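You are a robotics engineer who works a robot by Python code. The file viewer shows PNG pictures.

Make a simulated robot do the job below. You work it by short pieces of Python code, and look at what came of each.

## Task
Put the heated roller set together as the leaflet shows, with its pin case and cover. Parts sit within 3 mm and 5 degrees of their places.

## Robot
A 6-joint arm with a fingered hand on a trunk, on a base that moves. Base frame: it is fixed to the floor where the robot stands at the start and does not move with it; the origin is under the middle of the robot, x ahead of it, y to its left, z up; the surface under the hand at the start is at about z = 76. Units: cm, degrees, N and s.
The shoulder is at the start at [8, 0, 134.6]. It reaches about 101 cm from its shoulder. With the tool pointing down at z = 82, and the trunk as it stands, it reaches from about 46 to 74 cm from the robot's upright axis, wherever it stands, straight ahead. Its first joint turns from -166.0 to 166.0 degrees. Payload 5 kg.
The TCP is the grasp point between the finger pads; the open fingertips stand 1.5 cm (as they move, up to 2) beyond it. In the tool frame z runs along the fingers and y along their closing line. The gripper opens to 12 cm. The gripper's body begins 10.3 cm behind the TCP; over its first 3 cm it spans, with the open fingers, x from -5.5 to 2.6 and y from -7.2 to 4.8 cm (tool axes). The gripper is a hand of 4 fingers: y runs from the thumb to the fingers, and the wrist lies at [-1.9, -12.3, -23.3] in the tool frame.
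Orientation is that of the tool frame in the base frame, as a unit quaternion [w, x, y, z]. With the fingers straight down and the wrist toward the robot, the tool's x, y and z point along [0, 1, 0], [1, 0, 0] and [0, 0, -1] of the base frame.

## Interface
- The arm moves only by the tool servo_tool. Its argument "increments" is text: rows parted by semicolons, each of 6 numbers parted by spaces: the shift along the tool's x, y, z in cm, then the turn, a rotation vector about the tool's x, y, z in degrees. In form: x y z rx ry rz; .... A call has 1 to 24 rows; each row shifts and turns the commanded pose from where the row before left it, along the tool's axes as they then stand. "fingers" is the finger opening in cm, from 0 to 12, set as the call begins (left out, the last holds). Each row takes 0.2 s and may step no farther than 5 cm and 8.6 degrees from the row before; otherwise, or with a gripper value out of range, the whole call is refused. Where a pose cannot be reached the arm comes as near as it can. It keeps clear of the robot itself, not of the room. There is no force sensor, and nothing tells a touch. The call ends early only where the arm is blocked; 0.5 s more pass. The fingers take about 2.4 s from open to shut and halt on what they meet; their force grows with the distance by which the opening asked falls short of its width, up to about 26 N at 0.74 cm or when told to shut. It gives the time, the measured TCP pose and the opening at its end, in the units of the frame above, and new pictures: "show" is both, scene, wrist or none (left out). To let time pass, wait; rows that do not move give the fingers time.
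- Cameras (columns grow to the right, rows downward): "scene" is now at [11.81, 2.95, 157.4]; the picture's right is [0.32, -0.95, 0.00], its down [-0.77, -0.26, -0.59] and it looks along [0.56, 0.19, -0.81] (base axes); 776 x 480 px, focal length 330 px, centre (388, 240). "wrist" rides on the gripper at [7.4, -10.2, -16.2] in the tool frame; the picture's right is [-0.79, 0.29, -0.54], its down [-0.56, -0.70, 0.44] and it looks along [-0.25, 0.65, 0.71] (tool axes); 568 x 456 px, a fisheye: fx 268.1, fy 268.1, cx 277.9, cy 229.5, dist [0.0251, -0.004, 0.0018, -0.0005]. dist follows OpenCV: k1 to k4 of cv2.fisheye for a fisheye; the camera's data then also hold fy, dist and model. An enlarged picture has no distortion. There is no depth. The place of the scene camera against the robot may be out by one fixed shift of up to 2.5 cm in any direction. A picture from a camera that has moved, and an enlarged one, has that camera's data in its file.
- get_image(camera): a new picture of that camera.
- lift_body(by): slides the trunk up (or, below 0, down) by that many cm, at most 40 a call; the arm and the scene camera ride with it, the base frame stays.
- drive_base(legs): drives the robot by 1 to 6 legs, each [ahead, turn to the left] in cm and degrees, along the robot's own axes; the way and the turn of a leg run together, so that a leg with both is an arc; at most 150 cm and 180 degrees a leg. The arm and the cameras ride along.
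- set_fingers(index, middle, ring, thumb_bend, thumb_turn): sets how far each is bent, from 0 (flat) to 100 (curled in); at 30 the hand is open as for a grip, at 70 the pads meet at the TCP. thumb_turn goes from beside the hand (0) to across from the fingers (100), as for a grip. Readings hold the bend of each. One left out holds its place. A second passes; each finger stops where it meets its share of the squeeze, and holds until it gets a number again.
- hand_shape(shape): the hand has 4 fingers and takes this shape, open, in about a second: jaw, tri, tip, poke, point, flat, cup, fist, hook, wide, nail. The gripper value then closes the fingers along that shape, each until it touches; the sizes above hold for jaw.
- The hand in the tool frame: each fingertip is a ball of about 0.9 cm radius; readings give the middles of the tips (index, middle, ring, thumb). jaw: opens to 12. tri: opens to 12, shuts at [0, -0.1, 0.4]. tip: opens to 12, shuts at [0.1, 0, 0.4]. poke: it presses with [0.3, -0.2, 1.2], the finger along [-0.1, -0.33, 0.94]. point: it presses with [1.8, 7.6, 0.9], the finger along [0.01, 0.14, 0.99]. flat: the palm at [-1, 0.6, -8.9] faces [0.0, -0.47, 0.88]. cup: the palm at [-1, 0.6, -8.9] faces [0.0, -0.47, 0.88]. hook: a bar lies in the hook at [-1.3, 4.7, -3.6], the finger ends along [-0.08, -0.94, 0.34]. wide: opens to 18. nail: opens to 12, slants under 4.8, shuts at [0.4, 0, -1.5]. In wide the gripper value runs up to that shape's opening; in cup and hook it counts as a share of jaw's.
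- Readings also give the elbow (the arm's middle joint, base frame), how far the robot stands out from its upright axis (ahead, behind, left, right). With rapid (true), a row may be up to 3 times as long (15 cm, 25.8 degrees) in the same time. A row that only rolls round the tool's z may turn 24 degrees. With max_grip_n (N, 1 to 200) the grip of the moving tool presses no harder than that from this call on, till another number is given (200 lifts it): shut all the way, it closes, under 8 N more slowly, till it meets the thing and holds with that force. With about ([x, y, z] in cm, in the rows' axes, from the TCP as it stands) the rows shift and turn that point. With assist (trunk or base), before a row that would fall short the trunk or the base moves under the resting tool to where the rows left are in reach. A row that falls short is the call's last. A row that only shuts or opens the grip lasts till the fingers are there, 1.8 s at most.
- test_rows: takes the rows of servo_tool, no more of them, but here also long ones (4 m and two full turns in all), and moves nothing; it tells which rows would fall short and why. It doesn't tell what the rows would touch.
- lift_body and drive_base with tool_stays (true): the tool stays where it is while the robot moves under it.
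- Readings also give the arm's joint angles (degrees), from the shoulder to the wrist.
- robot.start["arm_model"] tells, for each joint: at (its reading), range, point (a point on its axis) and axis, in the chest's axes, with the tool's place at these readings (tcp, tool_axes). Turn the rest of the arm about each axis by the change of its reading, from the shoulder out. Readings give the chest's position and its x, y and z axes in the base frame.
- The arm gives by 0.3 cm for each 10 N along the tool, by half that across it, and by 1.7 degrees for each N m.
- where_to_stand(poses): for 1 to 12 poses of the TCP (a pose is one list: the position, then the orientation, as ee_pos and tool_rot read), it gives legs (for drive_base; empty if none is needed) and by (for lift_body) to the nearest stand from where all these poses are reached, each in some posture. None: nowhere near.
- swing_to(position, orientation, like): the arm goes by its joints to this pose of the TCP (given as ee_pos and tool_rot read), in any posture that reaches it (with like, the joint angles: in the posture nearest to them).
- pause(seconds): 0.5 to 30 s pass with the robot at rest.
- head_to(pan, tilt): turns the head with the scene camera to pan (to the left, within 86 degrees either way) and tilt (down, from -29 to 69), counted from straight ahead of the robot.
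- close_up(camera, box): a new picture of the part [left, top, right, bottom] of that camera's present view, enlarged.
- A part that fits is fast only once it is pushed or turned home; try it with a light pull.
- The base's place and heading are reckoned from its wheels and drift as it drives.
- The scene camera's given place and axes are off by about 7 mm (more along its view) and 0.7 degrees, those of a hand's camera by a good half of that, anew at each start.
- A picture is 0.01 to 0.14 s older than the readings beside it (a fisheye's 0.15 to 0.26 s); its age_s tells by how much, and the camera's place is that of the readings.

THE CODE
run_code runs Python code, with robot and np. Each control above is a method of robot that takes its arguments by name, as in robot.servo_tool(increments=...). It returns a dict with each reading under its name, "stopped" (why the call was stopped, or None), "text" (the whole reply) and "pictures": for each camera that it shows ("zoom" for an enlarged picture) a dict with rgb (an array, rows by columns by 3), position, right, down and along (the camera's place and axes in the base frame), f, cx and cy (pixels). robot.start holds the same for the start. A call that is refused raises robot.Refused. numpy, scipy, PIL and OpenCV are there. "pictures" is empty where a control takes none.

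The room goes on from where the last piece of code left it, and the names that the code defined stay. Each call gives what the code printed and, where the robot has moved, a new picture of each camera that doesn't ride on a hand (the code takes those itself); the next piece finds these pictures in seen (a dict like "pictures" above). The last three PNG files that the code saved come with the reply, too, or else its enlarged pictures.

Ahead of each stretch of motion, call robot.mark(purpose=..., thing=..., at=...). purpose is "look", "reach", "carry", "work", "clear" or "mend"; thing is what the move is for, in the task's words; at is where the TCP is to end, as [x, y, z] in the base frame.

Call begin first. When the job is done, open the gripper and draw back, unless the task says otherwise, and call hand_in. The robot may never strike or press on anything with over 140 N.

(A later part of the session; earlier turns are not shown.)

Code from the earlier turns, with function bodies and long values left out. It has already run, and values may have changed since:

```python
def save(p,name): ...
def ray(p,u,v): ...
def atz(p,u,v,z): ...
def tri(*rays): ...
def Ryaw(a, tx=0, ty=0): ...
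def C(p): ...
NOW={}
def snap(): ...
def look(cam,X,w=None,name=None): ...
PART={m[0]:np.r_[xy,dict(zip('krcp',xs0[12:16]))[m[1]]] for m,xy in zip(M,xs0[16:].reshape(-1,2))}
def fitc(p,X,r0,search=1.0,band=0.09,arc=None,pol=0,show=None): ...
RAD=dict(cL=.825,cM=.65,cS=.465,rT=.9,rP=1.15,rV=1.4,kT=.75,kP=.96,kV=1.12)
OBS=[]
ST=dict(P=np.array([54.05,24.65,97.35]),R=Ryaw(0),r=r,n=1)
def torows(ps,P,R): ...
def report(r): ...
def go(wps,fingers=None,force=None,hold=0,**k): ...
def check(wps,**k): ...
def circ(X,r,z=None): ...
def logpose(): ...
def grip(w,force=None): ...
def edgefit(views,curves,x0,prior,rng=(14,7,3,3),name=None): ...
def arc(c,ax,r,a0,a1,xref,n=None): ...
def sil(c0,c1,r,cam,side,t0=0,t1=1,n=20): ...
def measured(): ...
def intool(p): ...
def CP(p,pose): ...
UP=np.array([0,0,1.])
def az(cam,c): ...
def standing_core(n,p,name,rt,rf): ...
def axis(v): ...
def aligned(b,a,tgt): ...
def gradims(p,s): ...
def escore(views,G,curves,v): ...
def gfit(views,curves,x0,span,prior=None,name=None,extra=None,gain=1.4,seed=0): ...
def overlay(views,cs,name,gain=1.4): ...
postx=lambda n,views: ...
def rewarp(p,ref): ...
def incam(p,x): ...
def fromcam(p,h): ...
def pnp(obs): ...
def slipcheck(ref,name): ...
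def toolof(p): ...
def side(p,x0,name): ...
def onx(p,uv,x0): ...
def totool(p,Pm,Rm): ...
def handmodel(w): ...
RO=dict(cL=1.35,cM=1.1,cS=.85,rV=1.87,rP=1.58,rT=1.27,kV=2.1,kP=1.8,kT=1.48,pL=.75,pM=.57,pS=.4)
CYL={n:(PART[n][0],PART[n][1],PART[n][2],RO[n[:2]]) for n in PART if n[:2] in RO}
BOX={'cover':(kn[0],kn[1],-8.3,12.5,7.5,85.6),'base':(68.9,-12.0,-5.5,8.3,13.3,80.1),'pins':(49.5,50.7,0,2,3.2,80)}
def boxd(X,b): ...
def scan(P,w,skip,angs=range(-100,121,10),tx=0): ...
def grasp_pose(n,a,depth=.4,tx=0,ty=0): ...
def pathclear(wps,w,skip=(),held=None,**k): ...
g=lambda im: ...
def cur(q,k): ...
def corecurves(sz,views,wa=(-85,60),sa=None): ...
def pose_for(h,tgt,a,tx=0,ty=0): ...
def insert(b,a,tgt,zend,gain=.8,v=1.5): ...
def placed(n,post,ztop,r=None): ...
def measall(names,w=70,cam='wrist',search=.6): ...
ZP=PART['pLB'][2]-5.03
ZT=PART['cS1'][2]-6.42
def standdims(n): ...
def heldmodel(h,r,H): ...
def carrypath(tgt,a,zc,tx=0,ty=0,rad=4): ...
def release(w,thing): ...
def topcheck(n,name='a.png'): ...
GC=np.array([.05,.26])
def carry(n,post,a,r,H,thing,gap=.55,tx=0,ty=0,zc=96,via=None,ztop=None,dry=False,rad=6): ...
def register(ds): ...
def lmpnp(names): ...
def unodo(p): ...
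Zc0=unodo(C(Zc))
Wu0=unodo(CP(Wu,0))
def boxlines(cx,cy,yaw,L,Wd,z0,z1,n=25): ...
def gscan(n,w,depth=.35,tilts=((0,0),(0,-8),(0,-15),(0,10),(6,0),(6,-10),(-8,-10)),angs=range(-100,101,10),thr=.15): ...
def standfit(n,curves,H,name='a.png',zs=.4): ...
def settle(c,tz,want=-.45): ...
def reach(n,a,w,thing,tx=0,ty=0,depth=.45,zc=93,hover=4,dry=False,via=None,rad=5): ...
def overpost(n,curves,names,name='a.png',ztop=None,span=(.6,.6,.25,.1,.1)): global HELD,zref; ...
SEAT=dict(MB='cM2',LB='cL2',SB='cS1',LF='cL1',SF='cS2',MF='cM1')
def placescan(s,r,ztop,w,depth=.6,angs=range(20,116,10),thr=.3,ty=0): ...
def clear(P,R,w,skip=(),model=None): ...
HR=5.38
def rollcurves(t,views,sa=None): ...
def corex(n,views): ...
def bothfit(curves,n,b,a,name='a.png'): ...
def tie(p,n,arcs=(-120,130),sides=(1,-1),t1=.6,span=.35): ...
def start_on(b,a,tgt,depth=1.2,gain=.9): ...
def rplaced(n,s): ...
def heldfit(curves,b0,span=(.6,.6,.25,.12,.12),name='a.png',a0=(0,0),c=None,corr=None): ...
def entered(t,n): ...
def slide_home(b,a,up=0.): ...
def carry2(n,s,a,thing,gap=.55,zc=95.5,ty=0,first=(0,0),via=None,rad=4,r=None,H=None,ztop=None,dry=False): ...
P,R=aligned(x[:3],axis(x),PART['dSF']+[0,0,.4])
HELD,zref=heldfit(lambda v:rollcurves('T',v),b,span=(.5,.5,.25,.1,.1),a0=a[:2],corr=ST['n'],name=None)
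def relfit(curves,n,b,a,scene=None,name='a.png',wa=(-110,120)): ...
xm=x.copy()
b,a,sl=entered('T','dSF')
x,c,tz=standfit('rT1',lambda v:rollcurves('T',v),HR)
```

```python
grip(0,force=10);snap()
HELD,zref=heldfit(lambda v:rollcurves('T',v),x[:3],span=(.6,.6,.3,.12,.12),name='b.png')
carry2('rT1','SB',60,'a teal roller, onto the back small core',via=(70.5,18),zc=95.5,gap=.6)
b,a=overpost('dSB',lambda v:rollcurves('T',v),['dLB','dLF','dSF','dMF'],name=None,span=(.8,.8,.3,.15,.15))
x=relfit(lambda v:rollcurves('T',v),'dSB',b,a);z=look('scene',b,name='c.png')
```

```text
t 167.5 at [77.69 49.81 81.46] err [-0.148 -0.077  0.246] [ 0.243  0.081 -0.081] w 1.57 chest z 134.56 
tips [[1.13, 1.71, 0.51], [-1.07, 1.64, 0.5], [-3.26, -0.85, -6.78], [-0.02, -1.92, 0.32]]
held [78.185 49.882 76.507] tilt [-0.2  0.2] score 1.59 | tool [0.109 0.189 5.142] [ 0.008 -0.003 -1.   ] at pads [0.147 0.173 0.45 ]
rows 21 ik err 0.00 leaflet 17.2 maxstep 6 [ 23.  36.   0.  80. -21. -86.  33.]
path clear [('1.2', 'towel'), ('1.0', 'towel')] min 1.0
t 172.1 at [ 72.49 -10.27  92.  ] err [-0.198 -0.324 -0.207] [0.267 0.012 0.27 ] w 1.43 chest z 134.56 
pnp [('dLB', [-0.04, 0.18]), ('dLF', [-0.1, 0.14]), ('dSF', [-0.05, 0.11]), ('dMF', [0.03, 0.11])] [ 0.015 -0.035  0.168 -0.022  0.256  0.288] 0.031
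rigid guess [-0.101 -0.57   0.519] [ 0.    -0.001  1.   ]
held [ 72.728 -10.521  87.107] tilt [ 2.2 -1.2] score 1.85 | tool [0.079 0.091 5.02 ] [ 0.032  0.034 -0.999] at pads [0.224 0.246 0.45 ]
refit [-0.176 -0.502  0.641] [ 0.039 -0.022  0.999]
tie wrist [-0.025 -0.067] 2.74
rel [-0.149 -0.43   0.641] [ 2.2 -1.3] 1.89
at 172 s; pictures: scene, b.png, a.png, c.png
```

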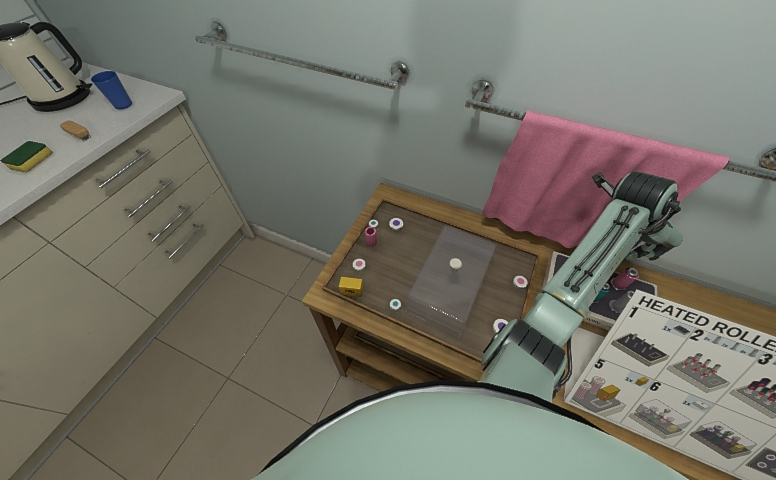

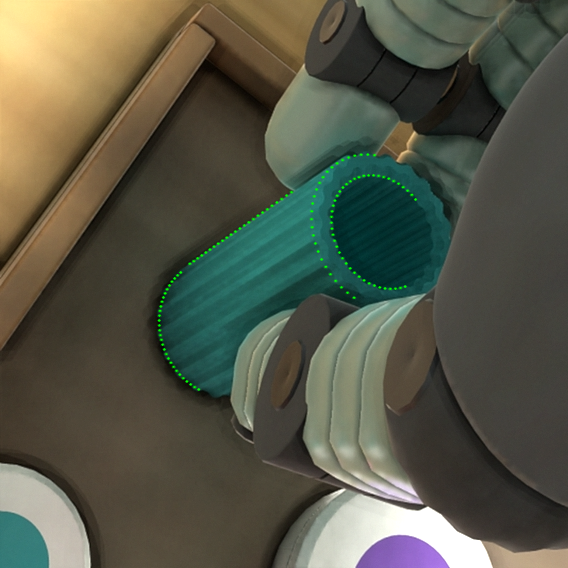

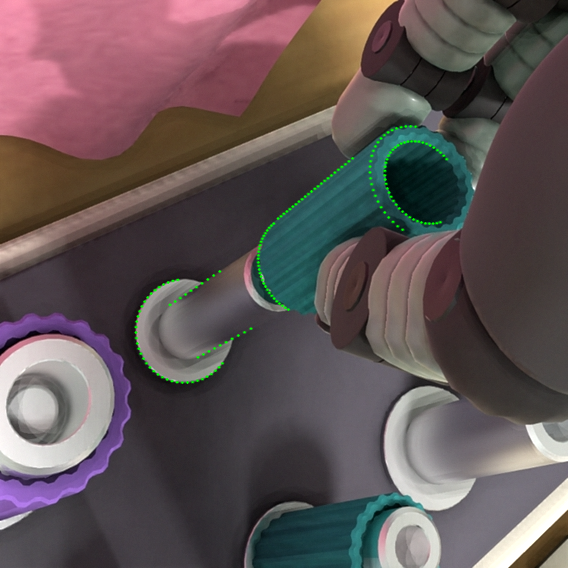

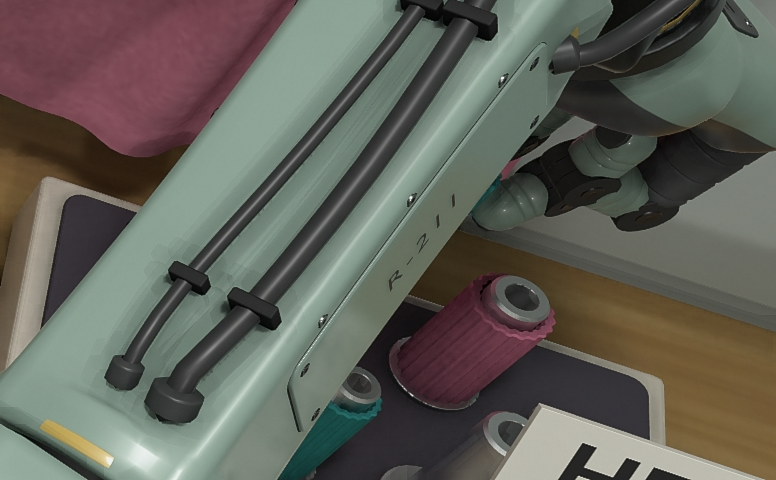

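```python
def nudge(x,n,gap=.35,gain=.8):
    T_=PART[n];P,R=aligned(x[:3],axis(x),np.r_[x[:2]+(T_[:2]-x[:2])*gain,T_[2]+gap]);go([(P,R)],v=1.5,w=4);snap()
nudge(x,'dSB')
lmpnp(['dLB','dLF','dSF','dMF']);b,a=fromcam(CP(NOW['wrist'],ST['n']),HELD)
x=relfit(lambda v:rollcurves('T',v),'dSB',b,a)
print([('%.2f %s'%clear(ST['P']-[0,0,d],ST['R'],2.7,('cS1','rT1'))) for d in(4,4.5,5,5.5,6)])
```

```text
t 173.0 at [72.48 -9.58 91.6 ] err [-0.13  -0.093 -0.297] [0.374 0.018 0.266] w 1.43 chest z 134.56 
pnp [('dLB', [-0.02, 0.11]), ('dLF', [-0.1, 0.03]), ('dSF', [-0.03, -0.0])] [ 0.008  0.007  0.156 -0.032  0.078  0.257] 0.03
tie wrist [ 0.01  -0.033] 2.65
rel [-0.013  0.203  0.062] [-0.2  0. ] 1.78
['0.89 towel', '0.87 towel', '0.60 cM2', '0.36 rMB', '0.04 rMB']
at 173 s; pictures: scene, a.png
```

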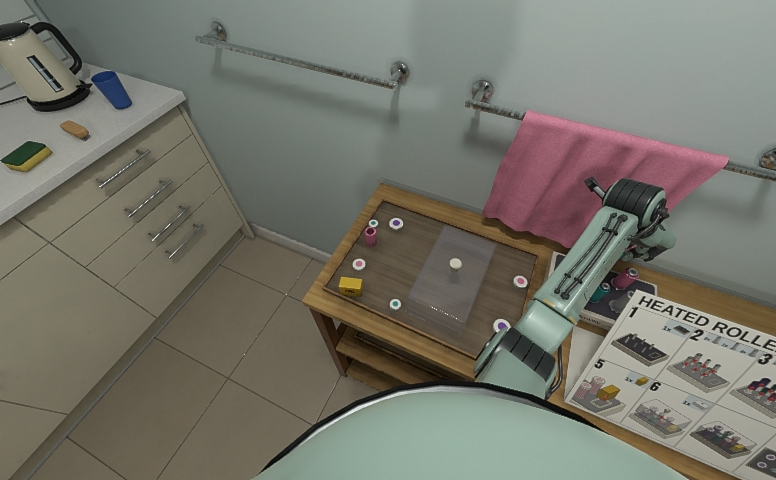

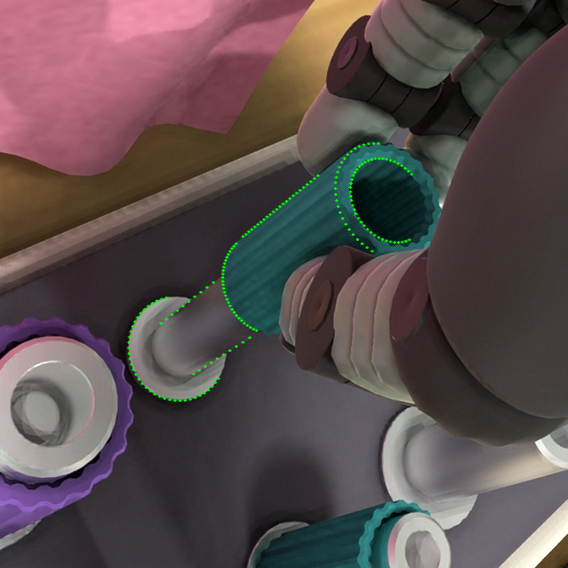

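```python
def drift():
    e=(np.array(ST['r']['ee_pos'])-ST['P'])[:2];return -.6*(e-[0,-.07])
def start_on(b,a,tgt,depth=1.2,gain=1.):
    d=(np.array(tgt[:2])-b[:2]-drift())*gain;P,R=aligned(b,a,np.r_[b[:2]+d,b[2]]);z0=b[2]
    zs=[z0-.02 if z0-tgt[2]<.3 else z0-.1,min(z0-.06,tgt[2]+.15),tgt[2]-.15,tgt[2]-depth*.55,tgt[2]-depth]
    ps=[(P+[0,0,z-z0],R) for z in zs]
    r=robot.servo_tool(increments=torows(ps,ST['P'],ST['R']));ST['P'],ST['R']=ps[-1];report(r);snap()
start_on(x[:3],axis(x),PART['dSB'],gain=.85,depth=1.3);b,a,sl=entered('T','dSB')
```

```text
t 174.4 at [72.47 -9.82 90.41] err [-0.104 -0.144 -0.127] [ 0.327 -0.193  0.265] w 1.43 chest z 134.56 
held [72.909 -9.852 85.539] tilt [-0.1  0. ] score 1.77 | tool [0.078 0.097 4.983] [ 0.034  0.029 -0.999] at pads [0.234 0.228 0.45 ]
slip [ 0.001 -0.004  0.037] foot below core top 0.93
at 174 s; pictures: scene, a.png
```

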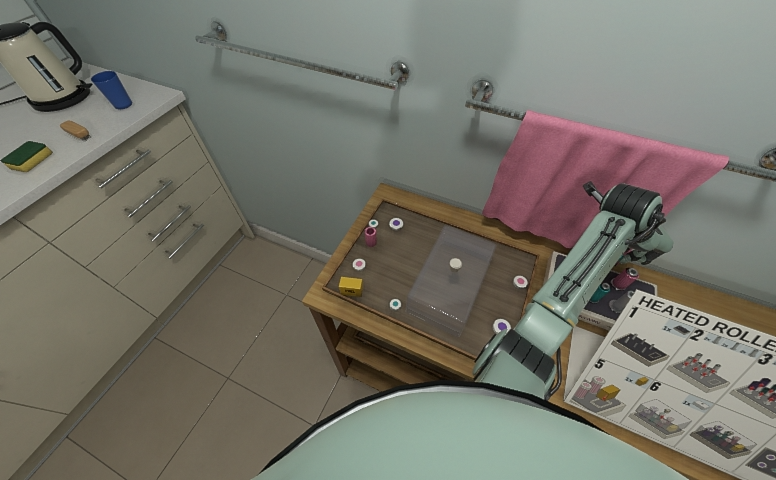

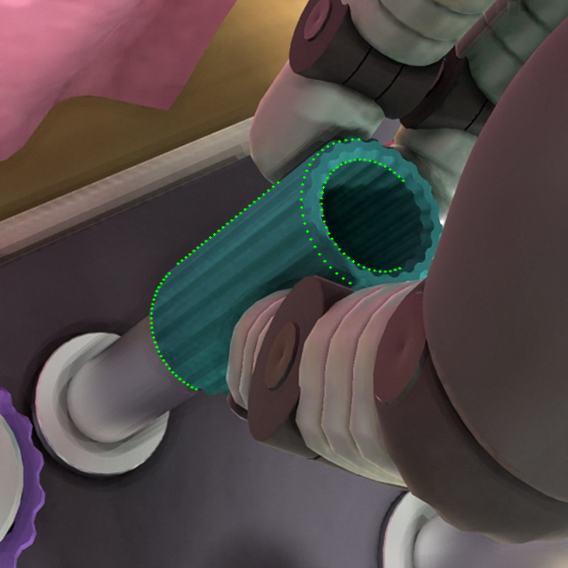

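```python
slide_home(b,a,1.0);z=look('scene',PART['dSB']-[0,0,2],name='b.png')
rplaced('rT1','SB');release(2.7,'the teal roller on its core')
reach('rP1',-5,4.3,'the last pink roller',depth=.65,zc=92.5,hover=4)
x,c,tz=standfit('rP1',lambda v:rollcurves('P',v),HR);z=look('scene',[69.5,-10,84],name='c.png')
placescan('MF',1.58,ZP+5.6,3.26,depth=.45,angs=range(65,116,5),thr=.2)
```

```text
t 176.1 at [72.51 -9.56 86.17] err [-0.067  0.118 -0.074] [ 0.358 -0.305  0.156] w 1.31 chest z 134.56 
t 177.8 at [72.5 -9.6 86.2] err [-0.077  0.078 -0.044] [ 0.105 -0.252  0.261] w 3.05 chest z 134.56 
tips [[1.22, 2.34, 0.55], [-1.14, 2.46, 0.53], [-3.33, -0.86, -6.67], [0.03, -2.42, 0.29]]
at grasp (np.float64(3.139105437830639), 'kT1')
rows 20 ik err 0.00 leaflet 14.6 maxstep 5 [-29.  20.   0.  96. -14. -81.  22.]
path clear [('0.8', 'towel'), ('1.1', 'towel')] min 0.8
t 182.2 at [66.21 50.16 85.28] err [0.183 0.1   0.116] [ 0.401  0.099 -0.218] w 2.87 chest z 134.56 
hover: part [0.002 0.171 0.   ] hand [0.109 0.106 0.314] r 1.130 e 0.020
t 183.2 at [66.05 50.15 81.38] err [0.088 0.051 0.216] [ 0.563  0.106 -0.218] w 4.37 chest z 134.56 
stand [-0.176  0.099 -0.236] score 1.58 axis at pads [ 0.174 -0.03   0.45 ] top z -0.08
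MF 65:+0.75 | 70:+0.25 | 75:+0.00 | 80:+0.00 | 85:+0.25 | 90:+0.50 | 95:+0.75 | 100:+0.50 | 105:+0.25 | 110:+0.00 | 115:+0.00
at 183 s; pictures: scene, b.png, a.png, c.png
```

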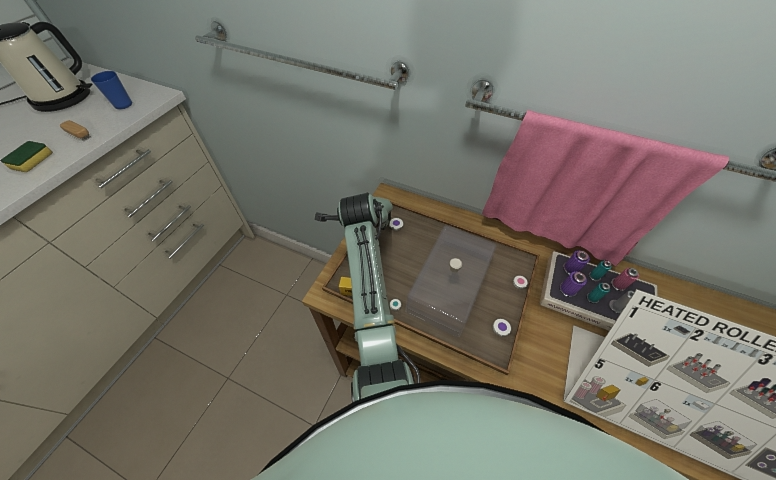

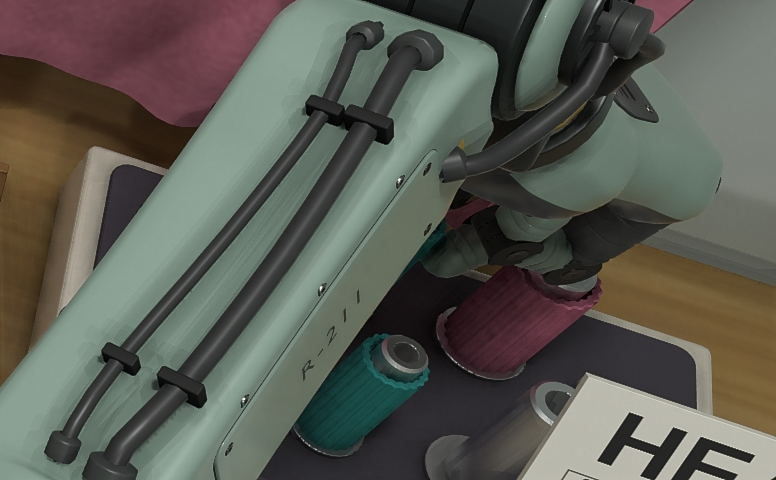

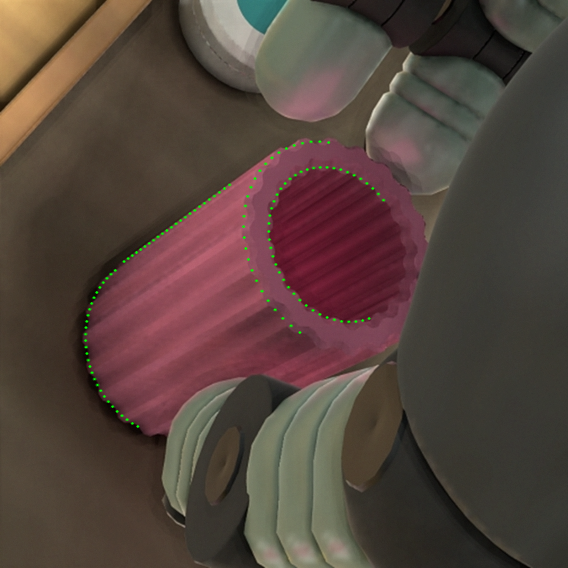

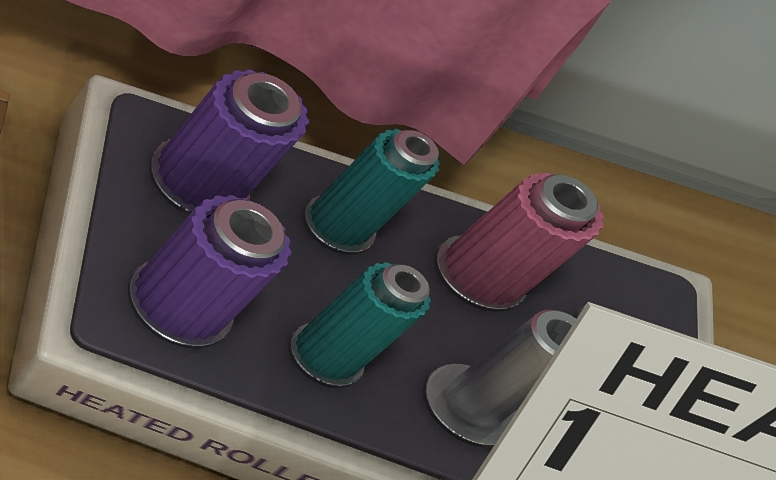

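```python
settle(c,tz,-.4)
grip(0,force=10);snap()
HELD,zref=heldfit(lambda v:rollcurves('P',v),x[:3]+[0,0,.1],span=(.6,.6,.3,.12,.12),name='b.png')
carry2('rP1','MF',80,'a pink roller, onto the front medium core',zc=96,gap=.6)
b,a=overpost('dMF',lambda v:rollcurves('P',v),['dLB','dLF','dSF','dSB','dMB'],name=None,span=(.8,.8,.3,.15,.15))
x=relfit(lambda v:rollcurves('P',v),'dMF',b,a);print('drift',drift())
```

```text
t 183.9 at [65.84 50.19 81.2 ] err [ 0.177 -0.007  0.353] [ 0.401  0.099 -0.218] w 4.37 chest z 134.56 
t 185.2 at [65.85 50.21 81.19] err [0.187 0.013 0.343] [ 0.401  0.099 -0.218] w 2.65 chest z 134.56 
tips [[1.13, 1.87, 0.56], [-1.08, 2.02, 0.4], [-3.33, -0.86, -6.67], [-0.03, -2.73, 0.31]]
held [65.903 50.235 76.327] tilt [ 0.1 -0.3] score 1.60 | tool [0.023 0.024 4.78 ] [ 0.003  0.003 -1.   ] at pads [0.037 0.039 0.45 ]
rows 22 ik err 0.00 leaflet 15.6 maxstep 6 [ 27.  33.   0.  85. -29. -93.  45.]
path clear [] min 3.2
t 190.1 at [ 65.2  -15.05  91.75] err [-0.25  -0.097 -0.096] [ 0.156  0.223 -0.016] w 2.34 chest z 134.56 
pnp [('dLB', [-0.03, 0.2]), ('dLF', [-0.13, 0.16]), ('dSF', [-0.1, 0.11]), ('dSB', [-0.07, 0.14]), ('dMB', [0.0, -0.03])] [-0.107 -0.032  0.319 -0.065  0.008  0.084] 0.055
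rigid guess [-0.117 -0.294  0.169] [ 0.002 -0.004  1.   ]
held [ 65.496 -15.186  86.734] tilt [-1.6 -1.3] score 1.88 | tool [ 0.155 -0.049  4.682] [-0.029  0.017 -0.999] at pads [0.034 0.023 0.45 ]
refit [ 0.002 -0.2    0.268] [-0.027 -0.023  0.999]
tie wrist [0.13  0.028] 2.58
rel [-0.127 -0.226  0.259] [-1.6 -1.3] 1.96
drift [0.15  0.016]
at 190 s; pictures: scene, b.png, a.png
```

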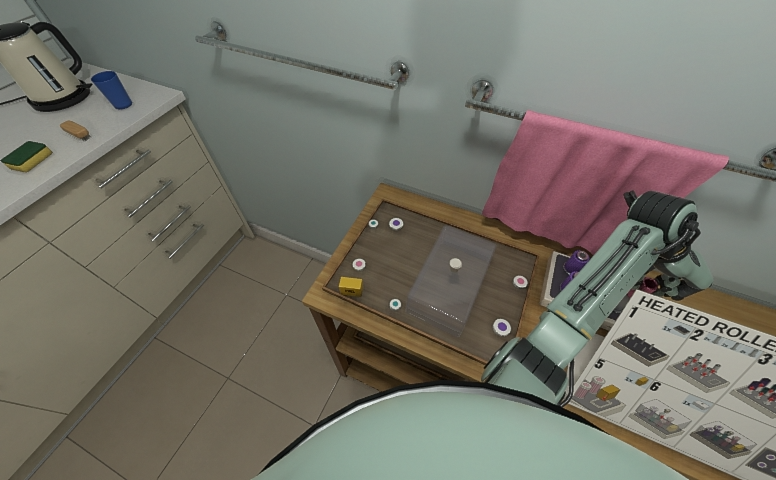

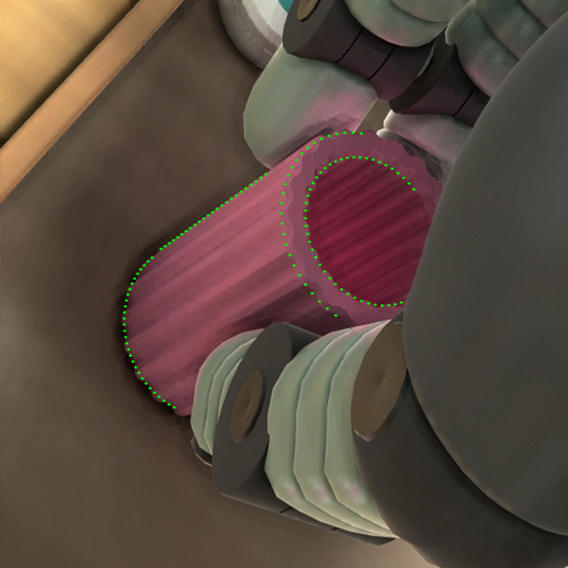

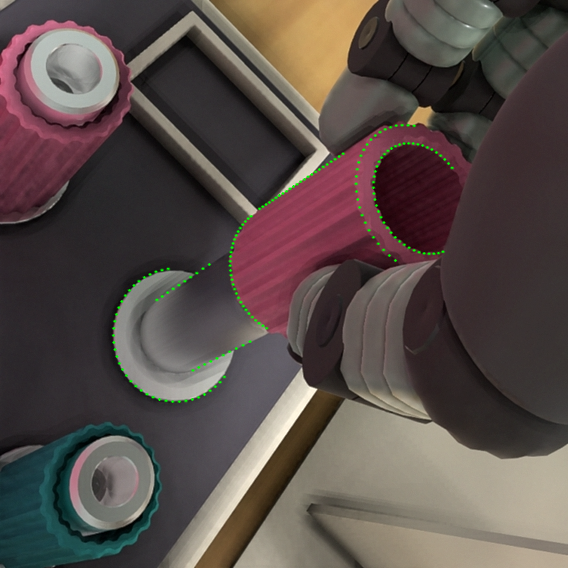

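```python
start_on(x[:3],axis(x),PART['dMF'],gain=.9,depth=1.3);b,a,sl=entered('P','dMF')
print([('%.2f %s'%clear(ST['P']-[0,0,d],ST['R'],3.3,('cM1','rP1'))) for d in(3,4,4.5,5)])
if sl<.4 and PART['dMF'][2]-b[2]>.6:
    slide_home(b,a,.3);z=look('wrist',PART['dMF']-[0,0,2],w=160,name='c.png')
```

```text
t 191.5 at [ 65.64 -14.92  90.03] err [ 0.066 -0.271 -0.245] [ 0.08  -0.261 -0.132] w 2.34 chest z 134.56 
held [ 65.592 -14.724  85.395] tilt [ 0.1 -0. ] score 1.77 | tool [ 0.123 -0.038  4.719] [-0.023  0.019 -1.   ] at pads [0.026 0.042 0.45 ]
slip [-0.031 -0.017 -0.036] foot below core top 1.07
['1.07 cS2', '0.58 cS2', '0.32 cS2', '0.14 rSF']
t 193.0 at [ 65.46 -14.73  85.38] err [-0.109 -0.083 -0.046] [ 0.308 -0.241 -0.135] w 2.34 chest z 134.56
at 193 s; pictures: scene, a.png, c.png
```

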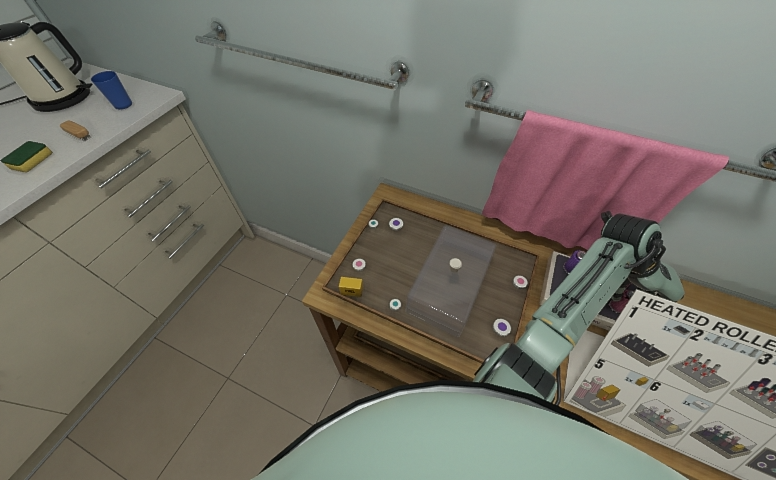

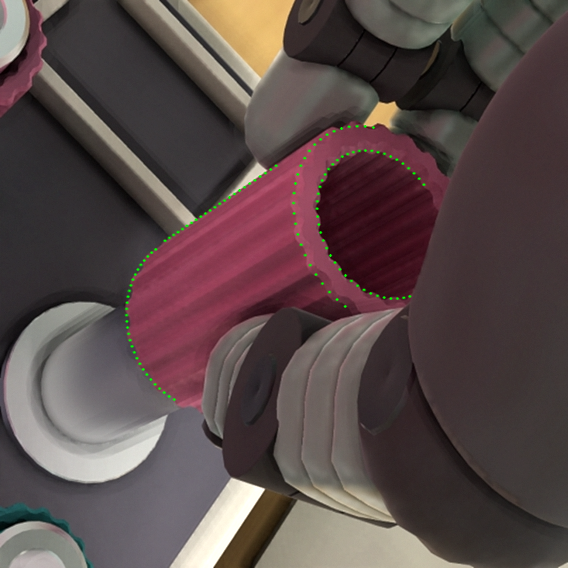

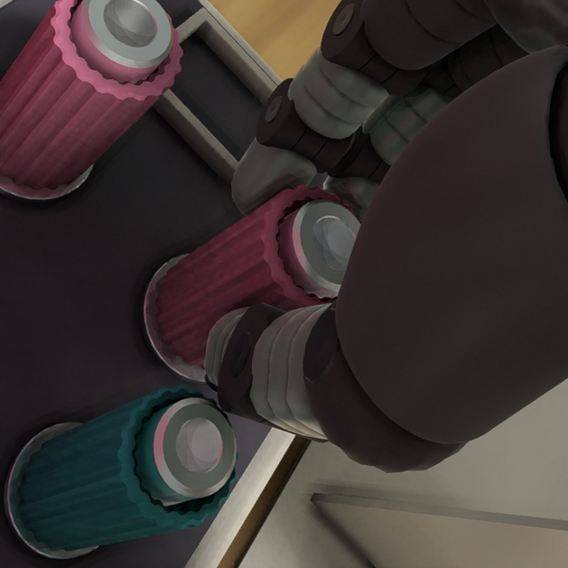

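```python
rplaced('rP1','MF');release(3.3,'the pink roller on its core');snap()
print(tri(ray(Zc0,351,468),ray(Wu0,185,513)))
Zt1=look('scene',[60,6,77],w=170,name='a.png');Zt2=look('scene',[64,48,77],w=150,name='b.png')
z=look('scene',PART['kT2'],w=60,name='c.png')
```

```text
t 194.3 at [ 65.47 -14.71  85.41] err [-0.099 -0.063 -0.016] [ 0.308 -0.241 -0.135] w 3.23 chest z 134.56 
tips [[1.21, 2.42, 0.57], [-1.06, 2.5, 0.47], [-3.29, -0.59, -7.52], [0.02, -2.81, 0.36]]
(array([42.269,  7.403, 77.431]), [0.043249337276867236, 0.04324933727687371])
at 194 s; pictures: scene, a.png, b.png, c.png
```

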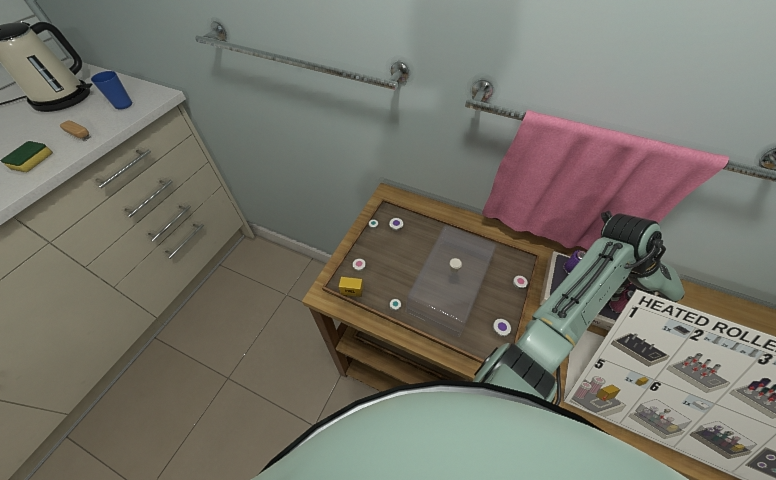

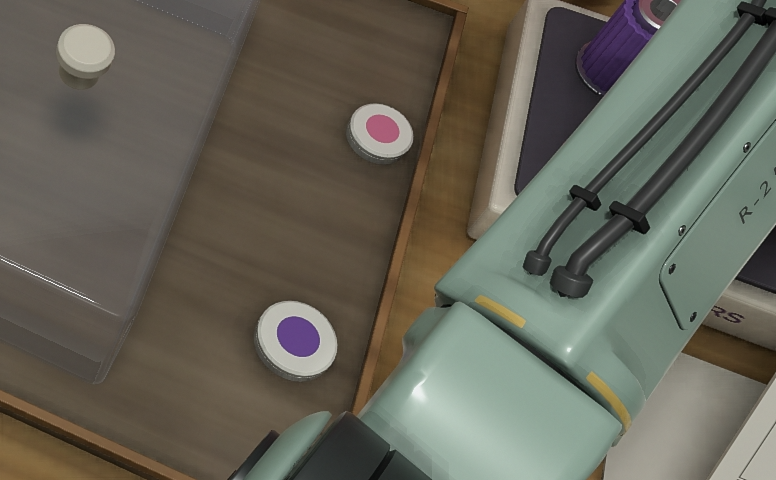

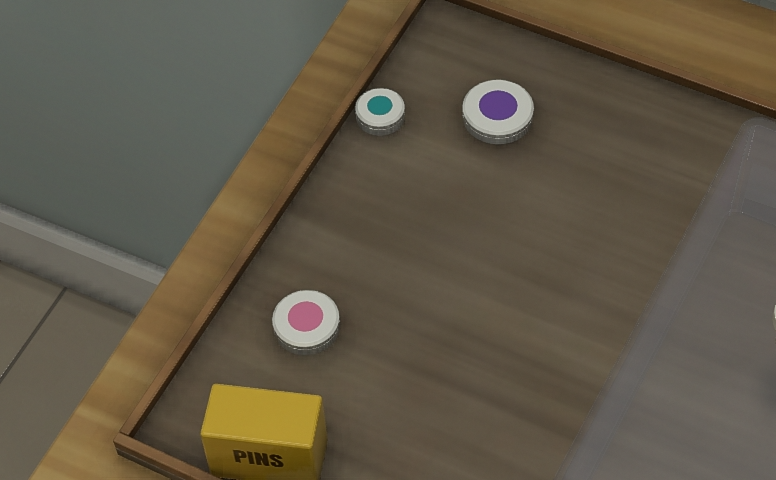

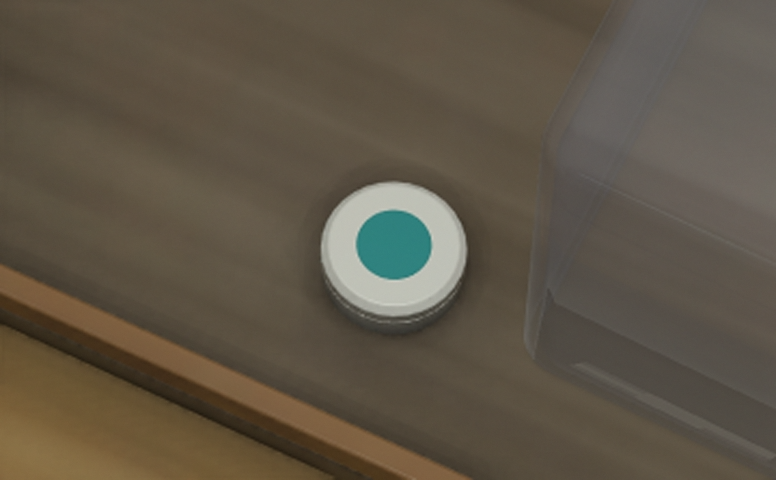

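```python
c1=C(Zt1);c2=C(Zt2)
BRc=atz(c1,461,12,77.4);Rr=atz(c1,361,400,77.4);FLc=atz(c2,120,439,77.4);Lr=atz(c2,416,0,77.4);Bk=atz(c2,770,107,77.4);print(BRc,Rr,FLc,Lr,Bk)
def wall(A,B,ext=3):
    d=(B-A)[:2];m=(A+B)[:2]/2;return (m[0],m[1],np.degrees(np.arctan2(d[1],d[0])),np.linalg.norm(d)/2+ext,.35,77.4)
FRc=np.array([42.5,7.6,77.4])
BOX.update(rimR=wall(FRc,BRc,0),rimL=wall(FLc,Lr,1),rimF=wall(FRc,FLc,0),rimB=wall(BRc,Bk,10))
X=fitc(C(z),PART['kT2'],.755,.6,pol=1)[0];zb=dict(z,rgb=np.clip(z['rgb']*1.3,0,255))
e=az(C(z)['position'].copy(),X)
overlay([C(zb)],lambda k:[arc(X-[0,0,d],UP,1.47,-90,90,e) for d in(.12,.97)],'a.png',1.3)
zk=[o for o in OBS if o['n']=='kV2' and o['pose']==4][0];print(X,PART['kT2'])
t1=atz(c2,213,385,80);t2=atz(c2,322,396,80);t3=atz(c2,316,446,80);t4=atz(c2,203,433,80);print('pins top',t1,t2,t3,t4)
mm=(t1+t2+t3+t4)/4;BOX['pins']=(mm[0],mm[1],np.degrees(np.arctan2(*(t1-t4)[1::-1])),1.7,2.9,80.2)
def capscan(n,tilts=((0,0),),angs=range(-100,101,10),thr=.25,ex=.7):
    gscan(n,2*RO[n[:2]]+ex,depth=-.32,tilts=tilts,angs=angs,thr=thr)
for n in ['kP2','kV2','kT2','kP1','kT1','kV1']:capscan(n)
```

```text
[76.895  3.683 77.4  ] [50.054  6.712 77.4  ] [47.732 56.612 77.4  ] [81.283 52.736 77.4  ] [80.122 30.15  77.4  ]
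[49.586 37.008 77.395] [49.6   37.012 77.395]
pins top [50.948 52.502 80.   ] [52.176 47.048 80.   ] [49.463 46.272 80.   ] [48.283 51.85  80.   ]
kP2 0 0 -10:0.3 rimR | 0:0.5 rimR
kV2 0 0 -30:0.3 rimR | -20:0.8 rimR | -10:1.4 rimR | 0:1.8 rimR | 10:1.1 rimR | 20:0.5 rimR
kT2 0 0 
kP1 0 0 -30:0.4 rimL | -20:0.4 pins | -10:0.4 pins | 0:0.5 pins | 10:0.8 pins | 20:1.1 pins | 30:1.6 pins | 40:1.8 rimL | 50:1.3 rimL | 60:0.9 rimL | 70:0.6 rimL | 80:0.4 rimL
kT1 0 0 
kV1 0 0 -80:0.5 kT1 | -70:1.0 kT1 | -60:1.8 kT1 | -50:2.4 rimL | -40:2.7 rimL | -30:3.2 rimL | -20:3.8 rimL | -10:3.9 rimB | 0:3.3 rimB | 10:2.7 rimB | 20:2.3 rimB | 30:2.1 rimB | 40:1.8 kT1 | 50:1.3 kT1 | 60:0.9 kT1
at 194 s; pictures: a.png
```

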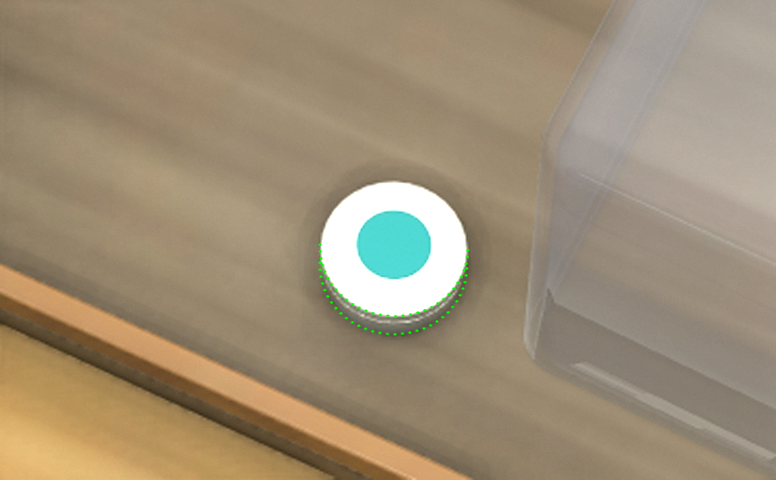

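```python
HK=PART['kV2'][2]-ZT;print(HK,ZT,ZP)
CY0=dict(CYL)
def capplace(s,t,angs=range(30,116,5),thr=.2):
    o=[]
    for a_ in angs:
        R=Ryaw(a_);P=np.r_[PART['d'+s][:2],ZP+5.6+.85]-R@np.r_[GC,.45];c,k=clear(P,R,2*RO[t]+.2,(SEAT[s],'r'+s,'k'+s))
        if c>-.1:o.append('%d:%.1f %s'%(a_,c,k))
    print(s,' | '.join(o));CYL['k'+s]=(*PART['d'+s][:2],ZP+5.6+HK,RO[t])
for s,t in [('LB','kV'),('LF','kV'),('SB','kT'),('SF','kT'),('MB','kP'),('MF','kP')]:capplace(s,t)
CYL.clear();CYL.update(CY0);print()
for s,t in [('SB','kT'),('SF','kT'),('LB','kV'),('LF','kV'),('MB','kP'),('MF','kP')]:capplace(s,t)
CYL.clear();CYL.update(CY0)
def capopt(n,w,angs,tys=(0,-4,-8,4)):
    res=[];ch=np.array(ST['r']['chest position'])
    for a_ in angs:
        for ty in tys:
            for ox in(-.4,-.2,0,.2,.4):
                for oy in(-.15,0,.15):
                    P,R=grasp_pose(n,a_,-.32,0,ty);P=P+R@[ox,oy,0]*np.array([1,1,0]);c,k=clear(P,R,w,(n,))
                    res.append((c-.02*abs(ty)-.3*abs(ox)-.5*abs(oy),c,k,a_,ty,ox,oy))
    res.sort(reverse=True);print(n,[('%.2f'%r_[1],*r_[2:]) for r_ in res[:5]])
capopt('kT2',3.5,range(-70,40,5));capopt('kT1',3.5,range(-20,40,4));capopt('kP2',4.2,range(-20,20,4))
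```

```text
0.9710029918880139 76.42374253704016 80.04597768290395
LB 50:-0.1 towel | 55:0.2 towel | 60:0.5 towel | 65:0.3 cS1 | 70:0.1 cS1 | 75:-0.0 cS1 | 80:-0.1 cS1
LF 35:-0.1 kLB | 40:0.1 kLB | 45:0.4 kLB | 50:0.8 kLB | 55:1.0 cS2 | 60:0.7 cS2 | 65:0.4 cS2 | 70:0.2 cS2 | 75:0.0 cS2 | 80:-0.0 cS2 | 85:-0.0 cS2 | 90:0.1 cS2 | 95:0.2 cS2 | 100:0.1 cS2 | 105:-0.0 cS2 | 110:-0.0 cS2 | 115:0.0 cS2
SB 50:-0.1 towel | 55:0.2 towel | 60:0.4 cM2 | 65:0.1 cM2 | 70:-0.0 cM2
SF 45:0.1 leaf | 50:0.5 leaf | 55:0.6 cM1 | 60:0.3 cM1 | 65:0.1 cM1 | 70:-0.1 cM1 | 90:-0.0 kLF | 95:-0.1 kLF | 100:-0.1 kLF
MB 40:0.2 towel | 45:0.6 towel | 50:1.0 towel | 55:1.4 towel | 60:1.2 kSB | 65:0.9 kSB | 70:0.7 kSB | 75:0.5 kSB | 80:0.3 kSB
MF 50:-0.0 leaf | 55:0.1 leaf | 60:0.4 leaf | 65:0.7 leaf | 70:0.7 kSF | 75:0.5 kSF | 80:0.3 kSF | 85:0.1 kSF | 90:0.1 kSF | 95:0.0 kSF | 100:0.0 kSF | 105:0.1 kSF | 110:0.2 kSF | 115:0.4 kSF

SB 50:-0.1 towel | 55:0.2 towel | 60:0.4 cM2 | 65:0.1 cM2 | 70:-0.0 cM2
SF 45:0.1 leaf | 50:0.5 leaf | 55:0.6 cM1 | 60:0.3 cM1 | 65:0.1 cM1 | 70:-0.1 cM1 | 90:-0.0 cM1 | 95:0.2 cM1 | 100:-0.0 cM1
LB 50:-0.1 towel | 55:0.2 towel | 60:-0.0 kSB
LF 35:-0.1 kLB | 40:0.1 kLB | 45:0.4 kLB | 50:0.7 kSF | 55:0.4 kSF | 60:0.1 kSF
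MB 40:0.2 towel | 45:0.6 towel | 50:1.0 towel | 55:1.4 towel | 60:1.2 kSB | 65:0.9 kSB | 70:0.7 kSB | 75:0.5 kSB | 80:0.3 kSB
MF 50:-0.0 leaf | 55:0.1 leaf | 60:0.4 leaf | 65:0.7 leaf | 70:0.7 kSF | 75:0.5 kSF | 80:0.3 kSF | 85:0.1 kSF | 90:0.1 kSF | 95:0.0 kSF | 100:0.0 kSF | 105:0.1 kSF | 110:0.2 kSF | 115:0.4 kSF
kT2 [('0.31', 'cover', -60, -8, 0.4, 0.15), ('0.04', 'cover', -65, 0, 0.4, 0), ('0.19', 'cover', -60, -4, 0.4, 0.15), ('0.18', 'cover', -60, -8, 0.4, 0), ('0.11', 'cover', -60, -4, 0.2, 0.15)]
kT1 [('0.34', 'rimL', 16, 0, -0.4, 0), ('0.33', 'rimL', 20, 0, -0.4, 0), ('0.36', 'rimL', 20, 0, -0.4, 0.15), ('0.36', 'rimL', 16, 0, -0.4, 0.15), ('0.36', 'rimL', 20, 4, -0.4, 0)]
kP2 [('1.00', 'rimR', -4, 0, 0.4, 0), ('1.05', 'rimR', -4, -4, 0.4, 0), ('1.03', 'rimR', -4, 0, 0.4, 0.15), ('1.07', 'rimR', -4, -4, 0.4, 0.15), ('0.98', 'rimR', -4, 0, 0.4, -0.15)]
at 194 s; pictures: none, as the robot has not moved
```

```python
RAD.update(kV=1.151,kP=.971,kT=.754)
def dot(n,X0=None,w=75,name=None,p=None,arc_=None):
    """the cap's coloured dot in the hand camera: its centre by ray and by size"""
    X0=PART[n] if X0 is None else X0;z=look('wrist',X0,w=w);q=C(z)
    X,rr,e,im=fitc(q,X0,RAD[n[:2]],.7,pol=1,arc=arc_);Xs=q['position']+(X-q['position'])*RAD[n[:2]]/rr
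    Pt,Rt=toolof(z);print('dot on plane',X-X0,'by size',Xs-X0,'e %.3f'%e,'| tool',Rt.T@(Xs-Pt),'hand',Pt-ST['P'])
    if name:overlay([q],lambda k:[circ(X,rr)],name,1.1)
    return X,Xs,Pt,Rt
def caphover(n,a,w,thing,ty=0,off=(0,0),zc=92,hover=3.2,via=None,rad=5,dry=False):
    P,R=grasp_pose(n,a,-.32,0,ty);P=P+R@np.r_[off,0]*np.array([1,1,0]);P0=ST['P'].copy()
    wp=[(np.r_[P0[:2],zc],ST['R'])]+(via or [])+[(np.r_[P[:2],max(zc-2,P[2]+hover+4)],R),(P+[0,0,hover],R)]
    print('at grasp',clear(P,R,w,(n,)));check(wp,rad=rad);pathclear(wp,ST['r']['gripper_width'],(n,),rad=rad)
    if dry:return
    robot.mark(purpose='reach',thing=thing,at=list(P));go(wp,rad=rad);snap();return P,R
P,R=caphover('kV2',2,5.2,'the near purple cap',via=[([63,0,92],Ryaw(60))])
X,Xs,Pt,Rt=dot('kV2',name='a.png');save(NOW['wrist'],'b.png');z=look('scene',[69.5,-10,84],name='c.png')
```

```text
at grasp (np.float64(1.67032730940866), 'rimR')
rows 17 ik err 0.00 leaflet 12.5 maxstep 8 [ 26.  -5.   0. 120.  14. -80. -22.]
path clear [('0.4', 'rMF')] min 0.4
t 198.1 at [52.22 10.27 81.18] err [-0.006  0.011  0.265] [ 0.242 -0.085 -0.107] w 3.3 chest z 134.56 
dot on plane [0.004 0.292 0.   ] by size [ 0.227  0.139 -0.429] e 0.005 | tool [0.163 0.353 4.08 ] hand [0.124 0.011 0.13 ]
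at 198 s; pictures: scene, a.png, b.png, c.png
```

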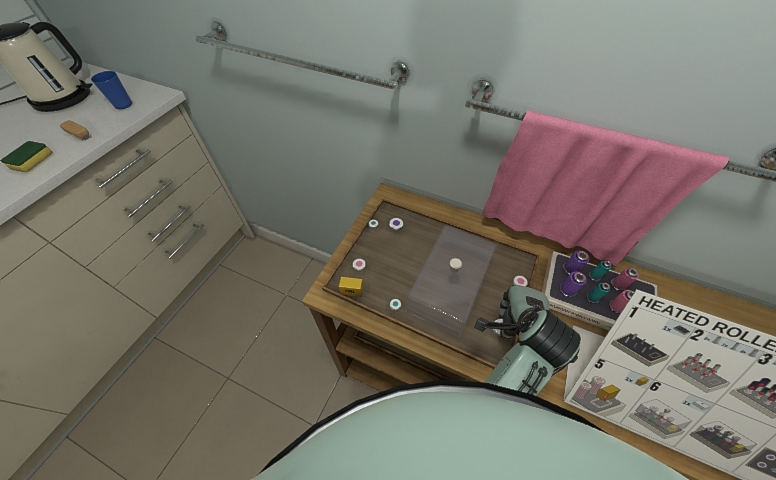

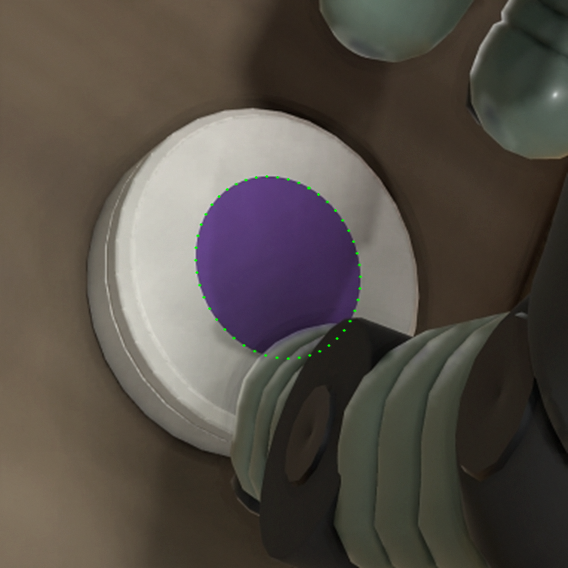

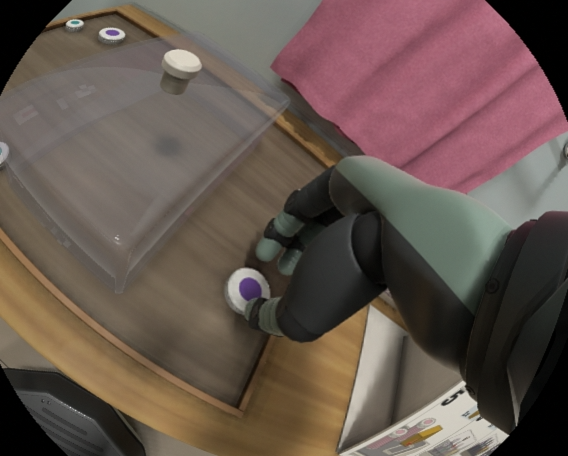

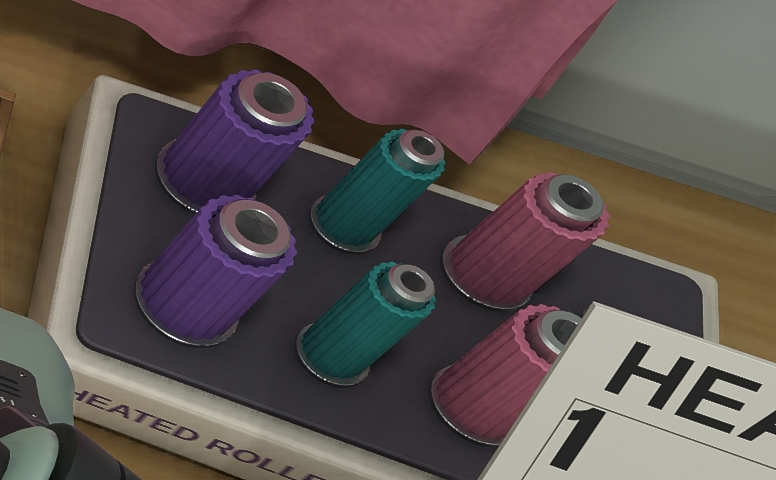

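```python
def capdown(X,Xs,Pt,Rt,w,off=(0,0),extra=0.,k=.7):
    Xe=X+(Xs-X)*k;c=Rt.T@(Xe-Pt);up=Rt.T@UP
    dz=(c[2]+HK-1.38)/abs(up[2])+extra;c0=c+up*(.45-c[2])/up[2]
    d=ST['R']@np.r_[c0[:2]-(GC-np.array(off)),0];d[2]=0;d[:2]-=drift()
    e=(np.array(ST['r']['ee_pos'])-ST['P'])[2];print('down',dz,'side',d)
    go([(ST['P']+d+[0,0,-.8],ST['R']),(ST['P']+d+[0,0,-dz+e*.4],ST['R'])],fingers=w,v=1.3,rad=1);snap();print(ST['r']['fingertips'])
capdown(X,Xs,Pt,Rt,5.2)
X,Xs,Pt,Rt=dot('kV2',w=100,name='a.png');z=look('scene',PART['kV2'],name='b.png')
```

```text
down 3.542522586479771 side [0.031 0.222 0.   ]
t 199.5 at [52.31 10.44 78.17] err [ 0.053 -0.041  0.692] [ 0.239 -0.247 -0.107] w 5.13 chest z 134.6 
[[1.22, 3.48, 0.5], [-1.1, 3.41, 0.42], [-3.27, -0.72, -6.62], [0.04, -3.58, 0.24]]
dot on plane [0.078 0.214 0.   ] by size [ 0.245  0.095 -0.276] e 0.004 | tool [-0.082  0.279  1.122] hand [0.197 0.001 0.762]
at 200 s; pictures: scene, a.png, b.png
```

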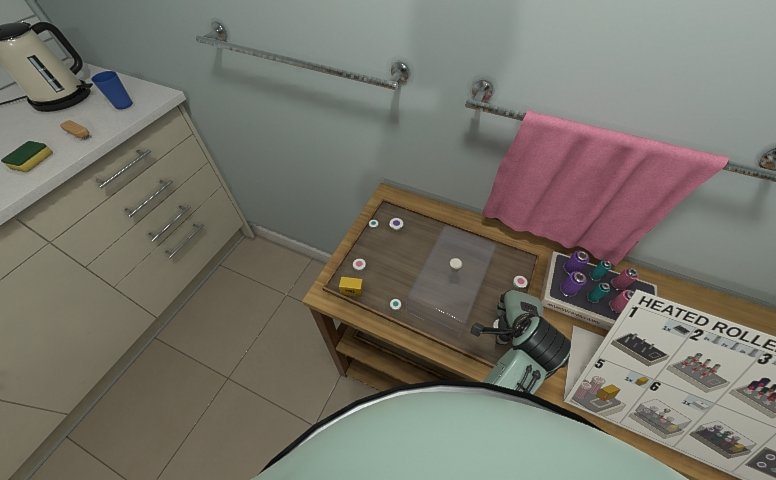

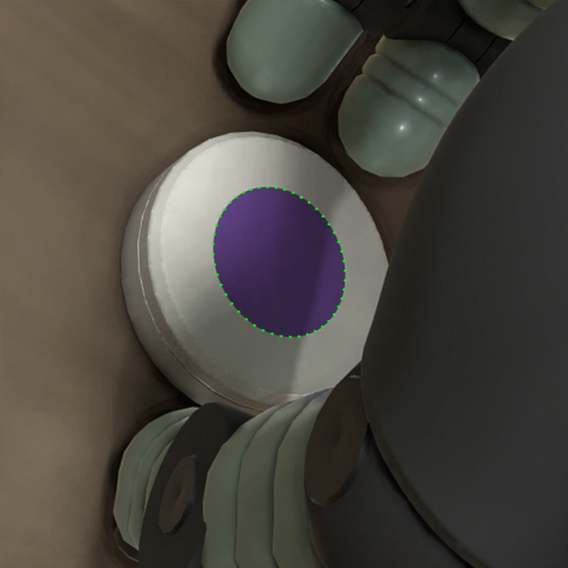

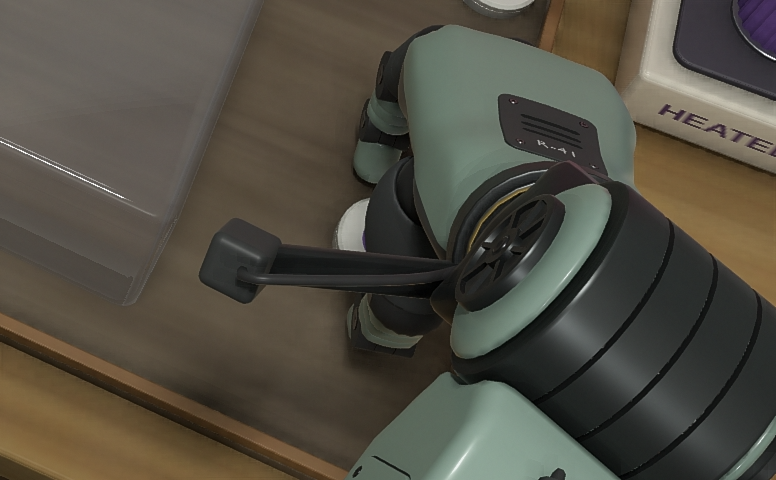

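```python
go([(ST['P']+[0,0,.55],ST['R'])],fingers=0,force=10,v=1,hold=3);snap();print(ST['r']['fingertips'])
X,Xs,Pt,Rt=dot('kV2',w=100,name='a.png')
```

```text
t 200.8 at [52.25 10.56 78.27] err [-0.007  0.079  0.242] [ 0.239 -0.247 -0.269] w 3.41 chest z 134.58 
[[1.09, 2.34, 0.51], [-1.09, 2.5, 0.49], [-3.27, -0.72, -6.62], [0.03, -3.19, 0.51]]
dot on plane [-0.241  0.192  0.   ] by size [-0.128  0.109 -0.192] e 0.005 | tool [-0.048  0.03   1.155] hand [ 0.073 -0.029  0.33 ]
at 201 s; pictures: scene, a.png
```

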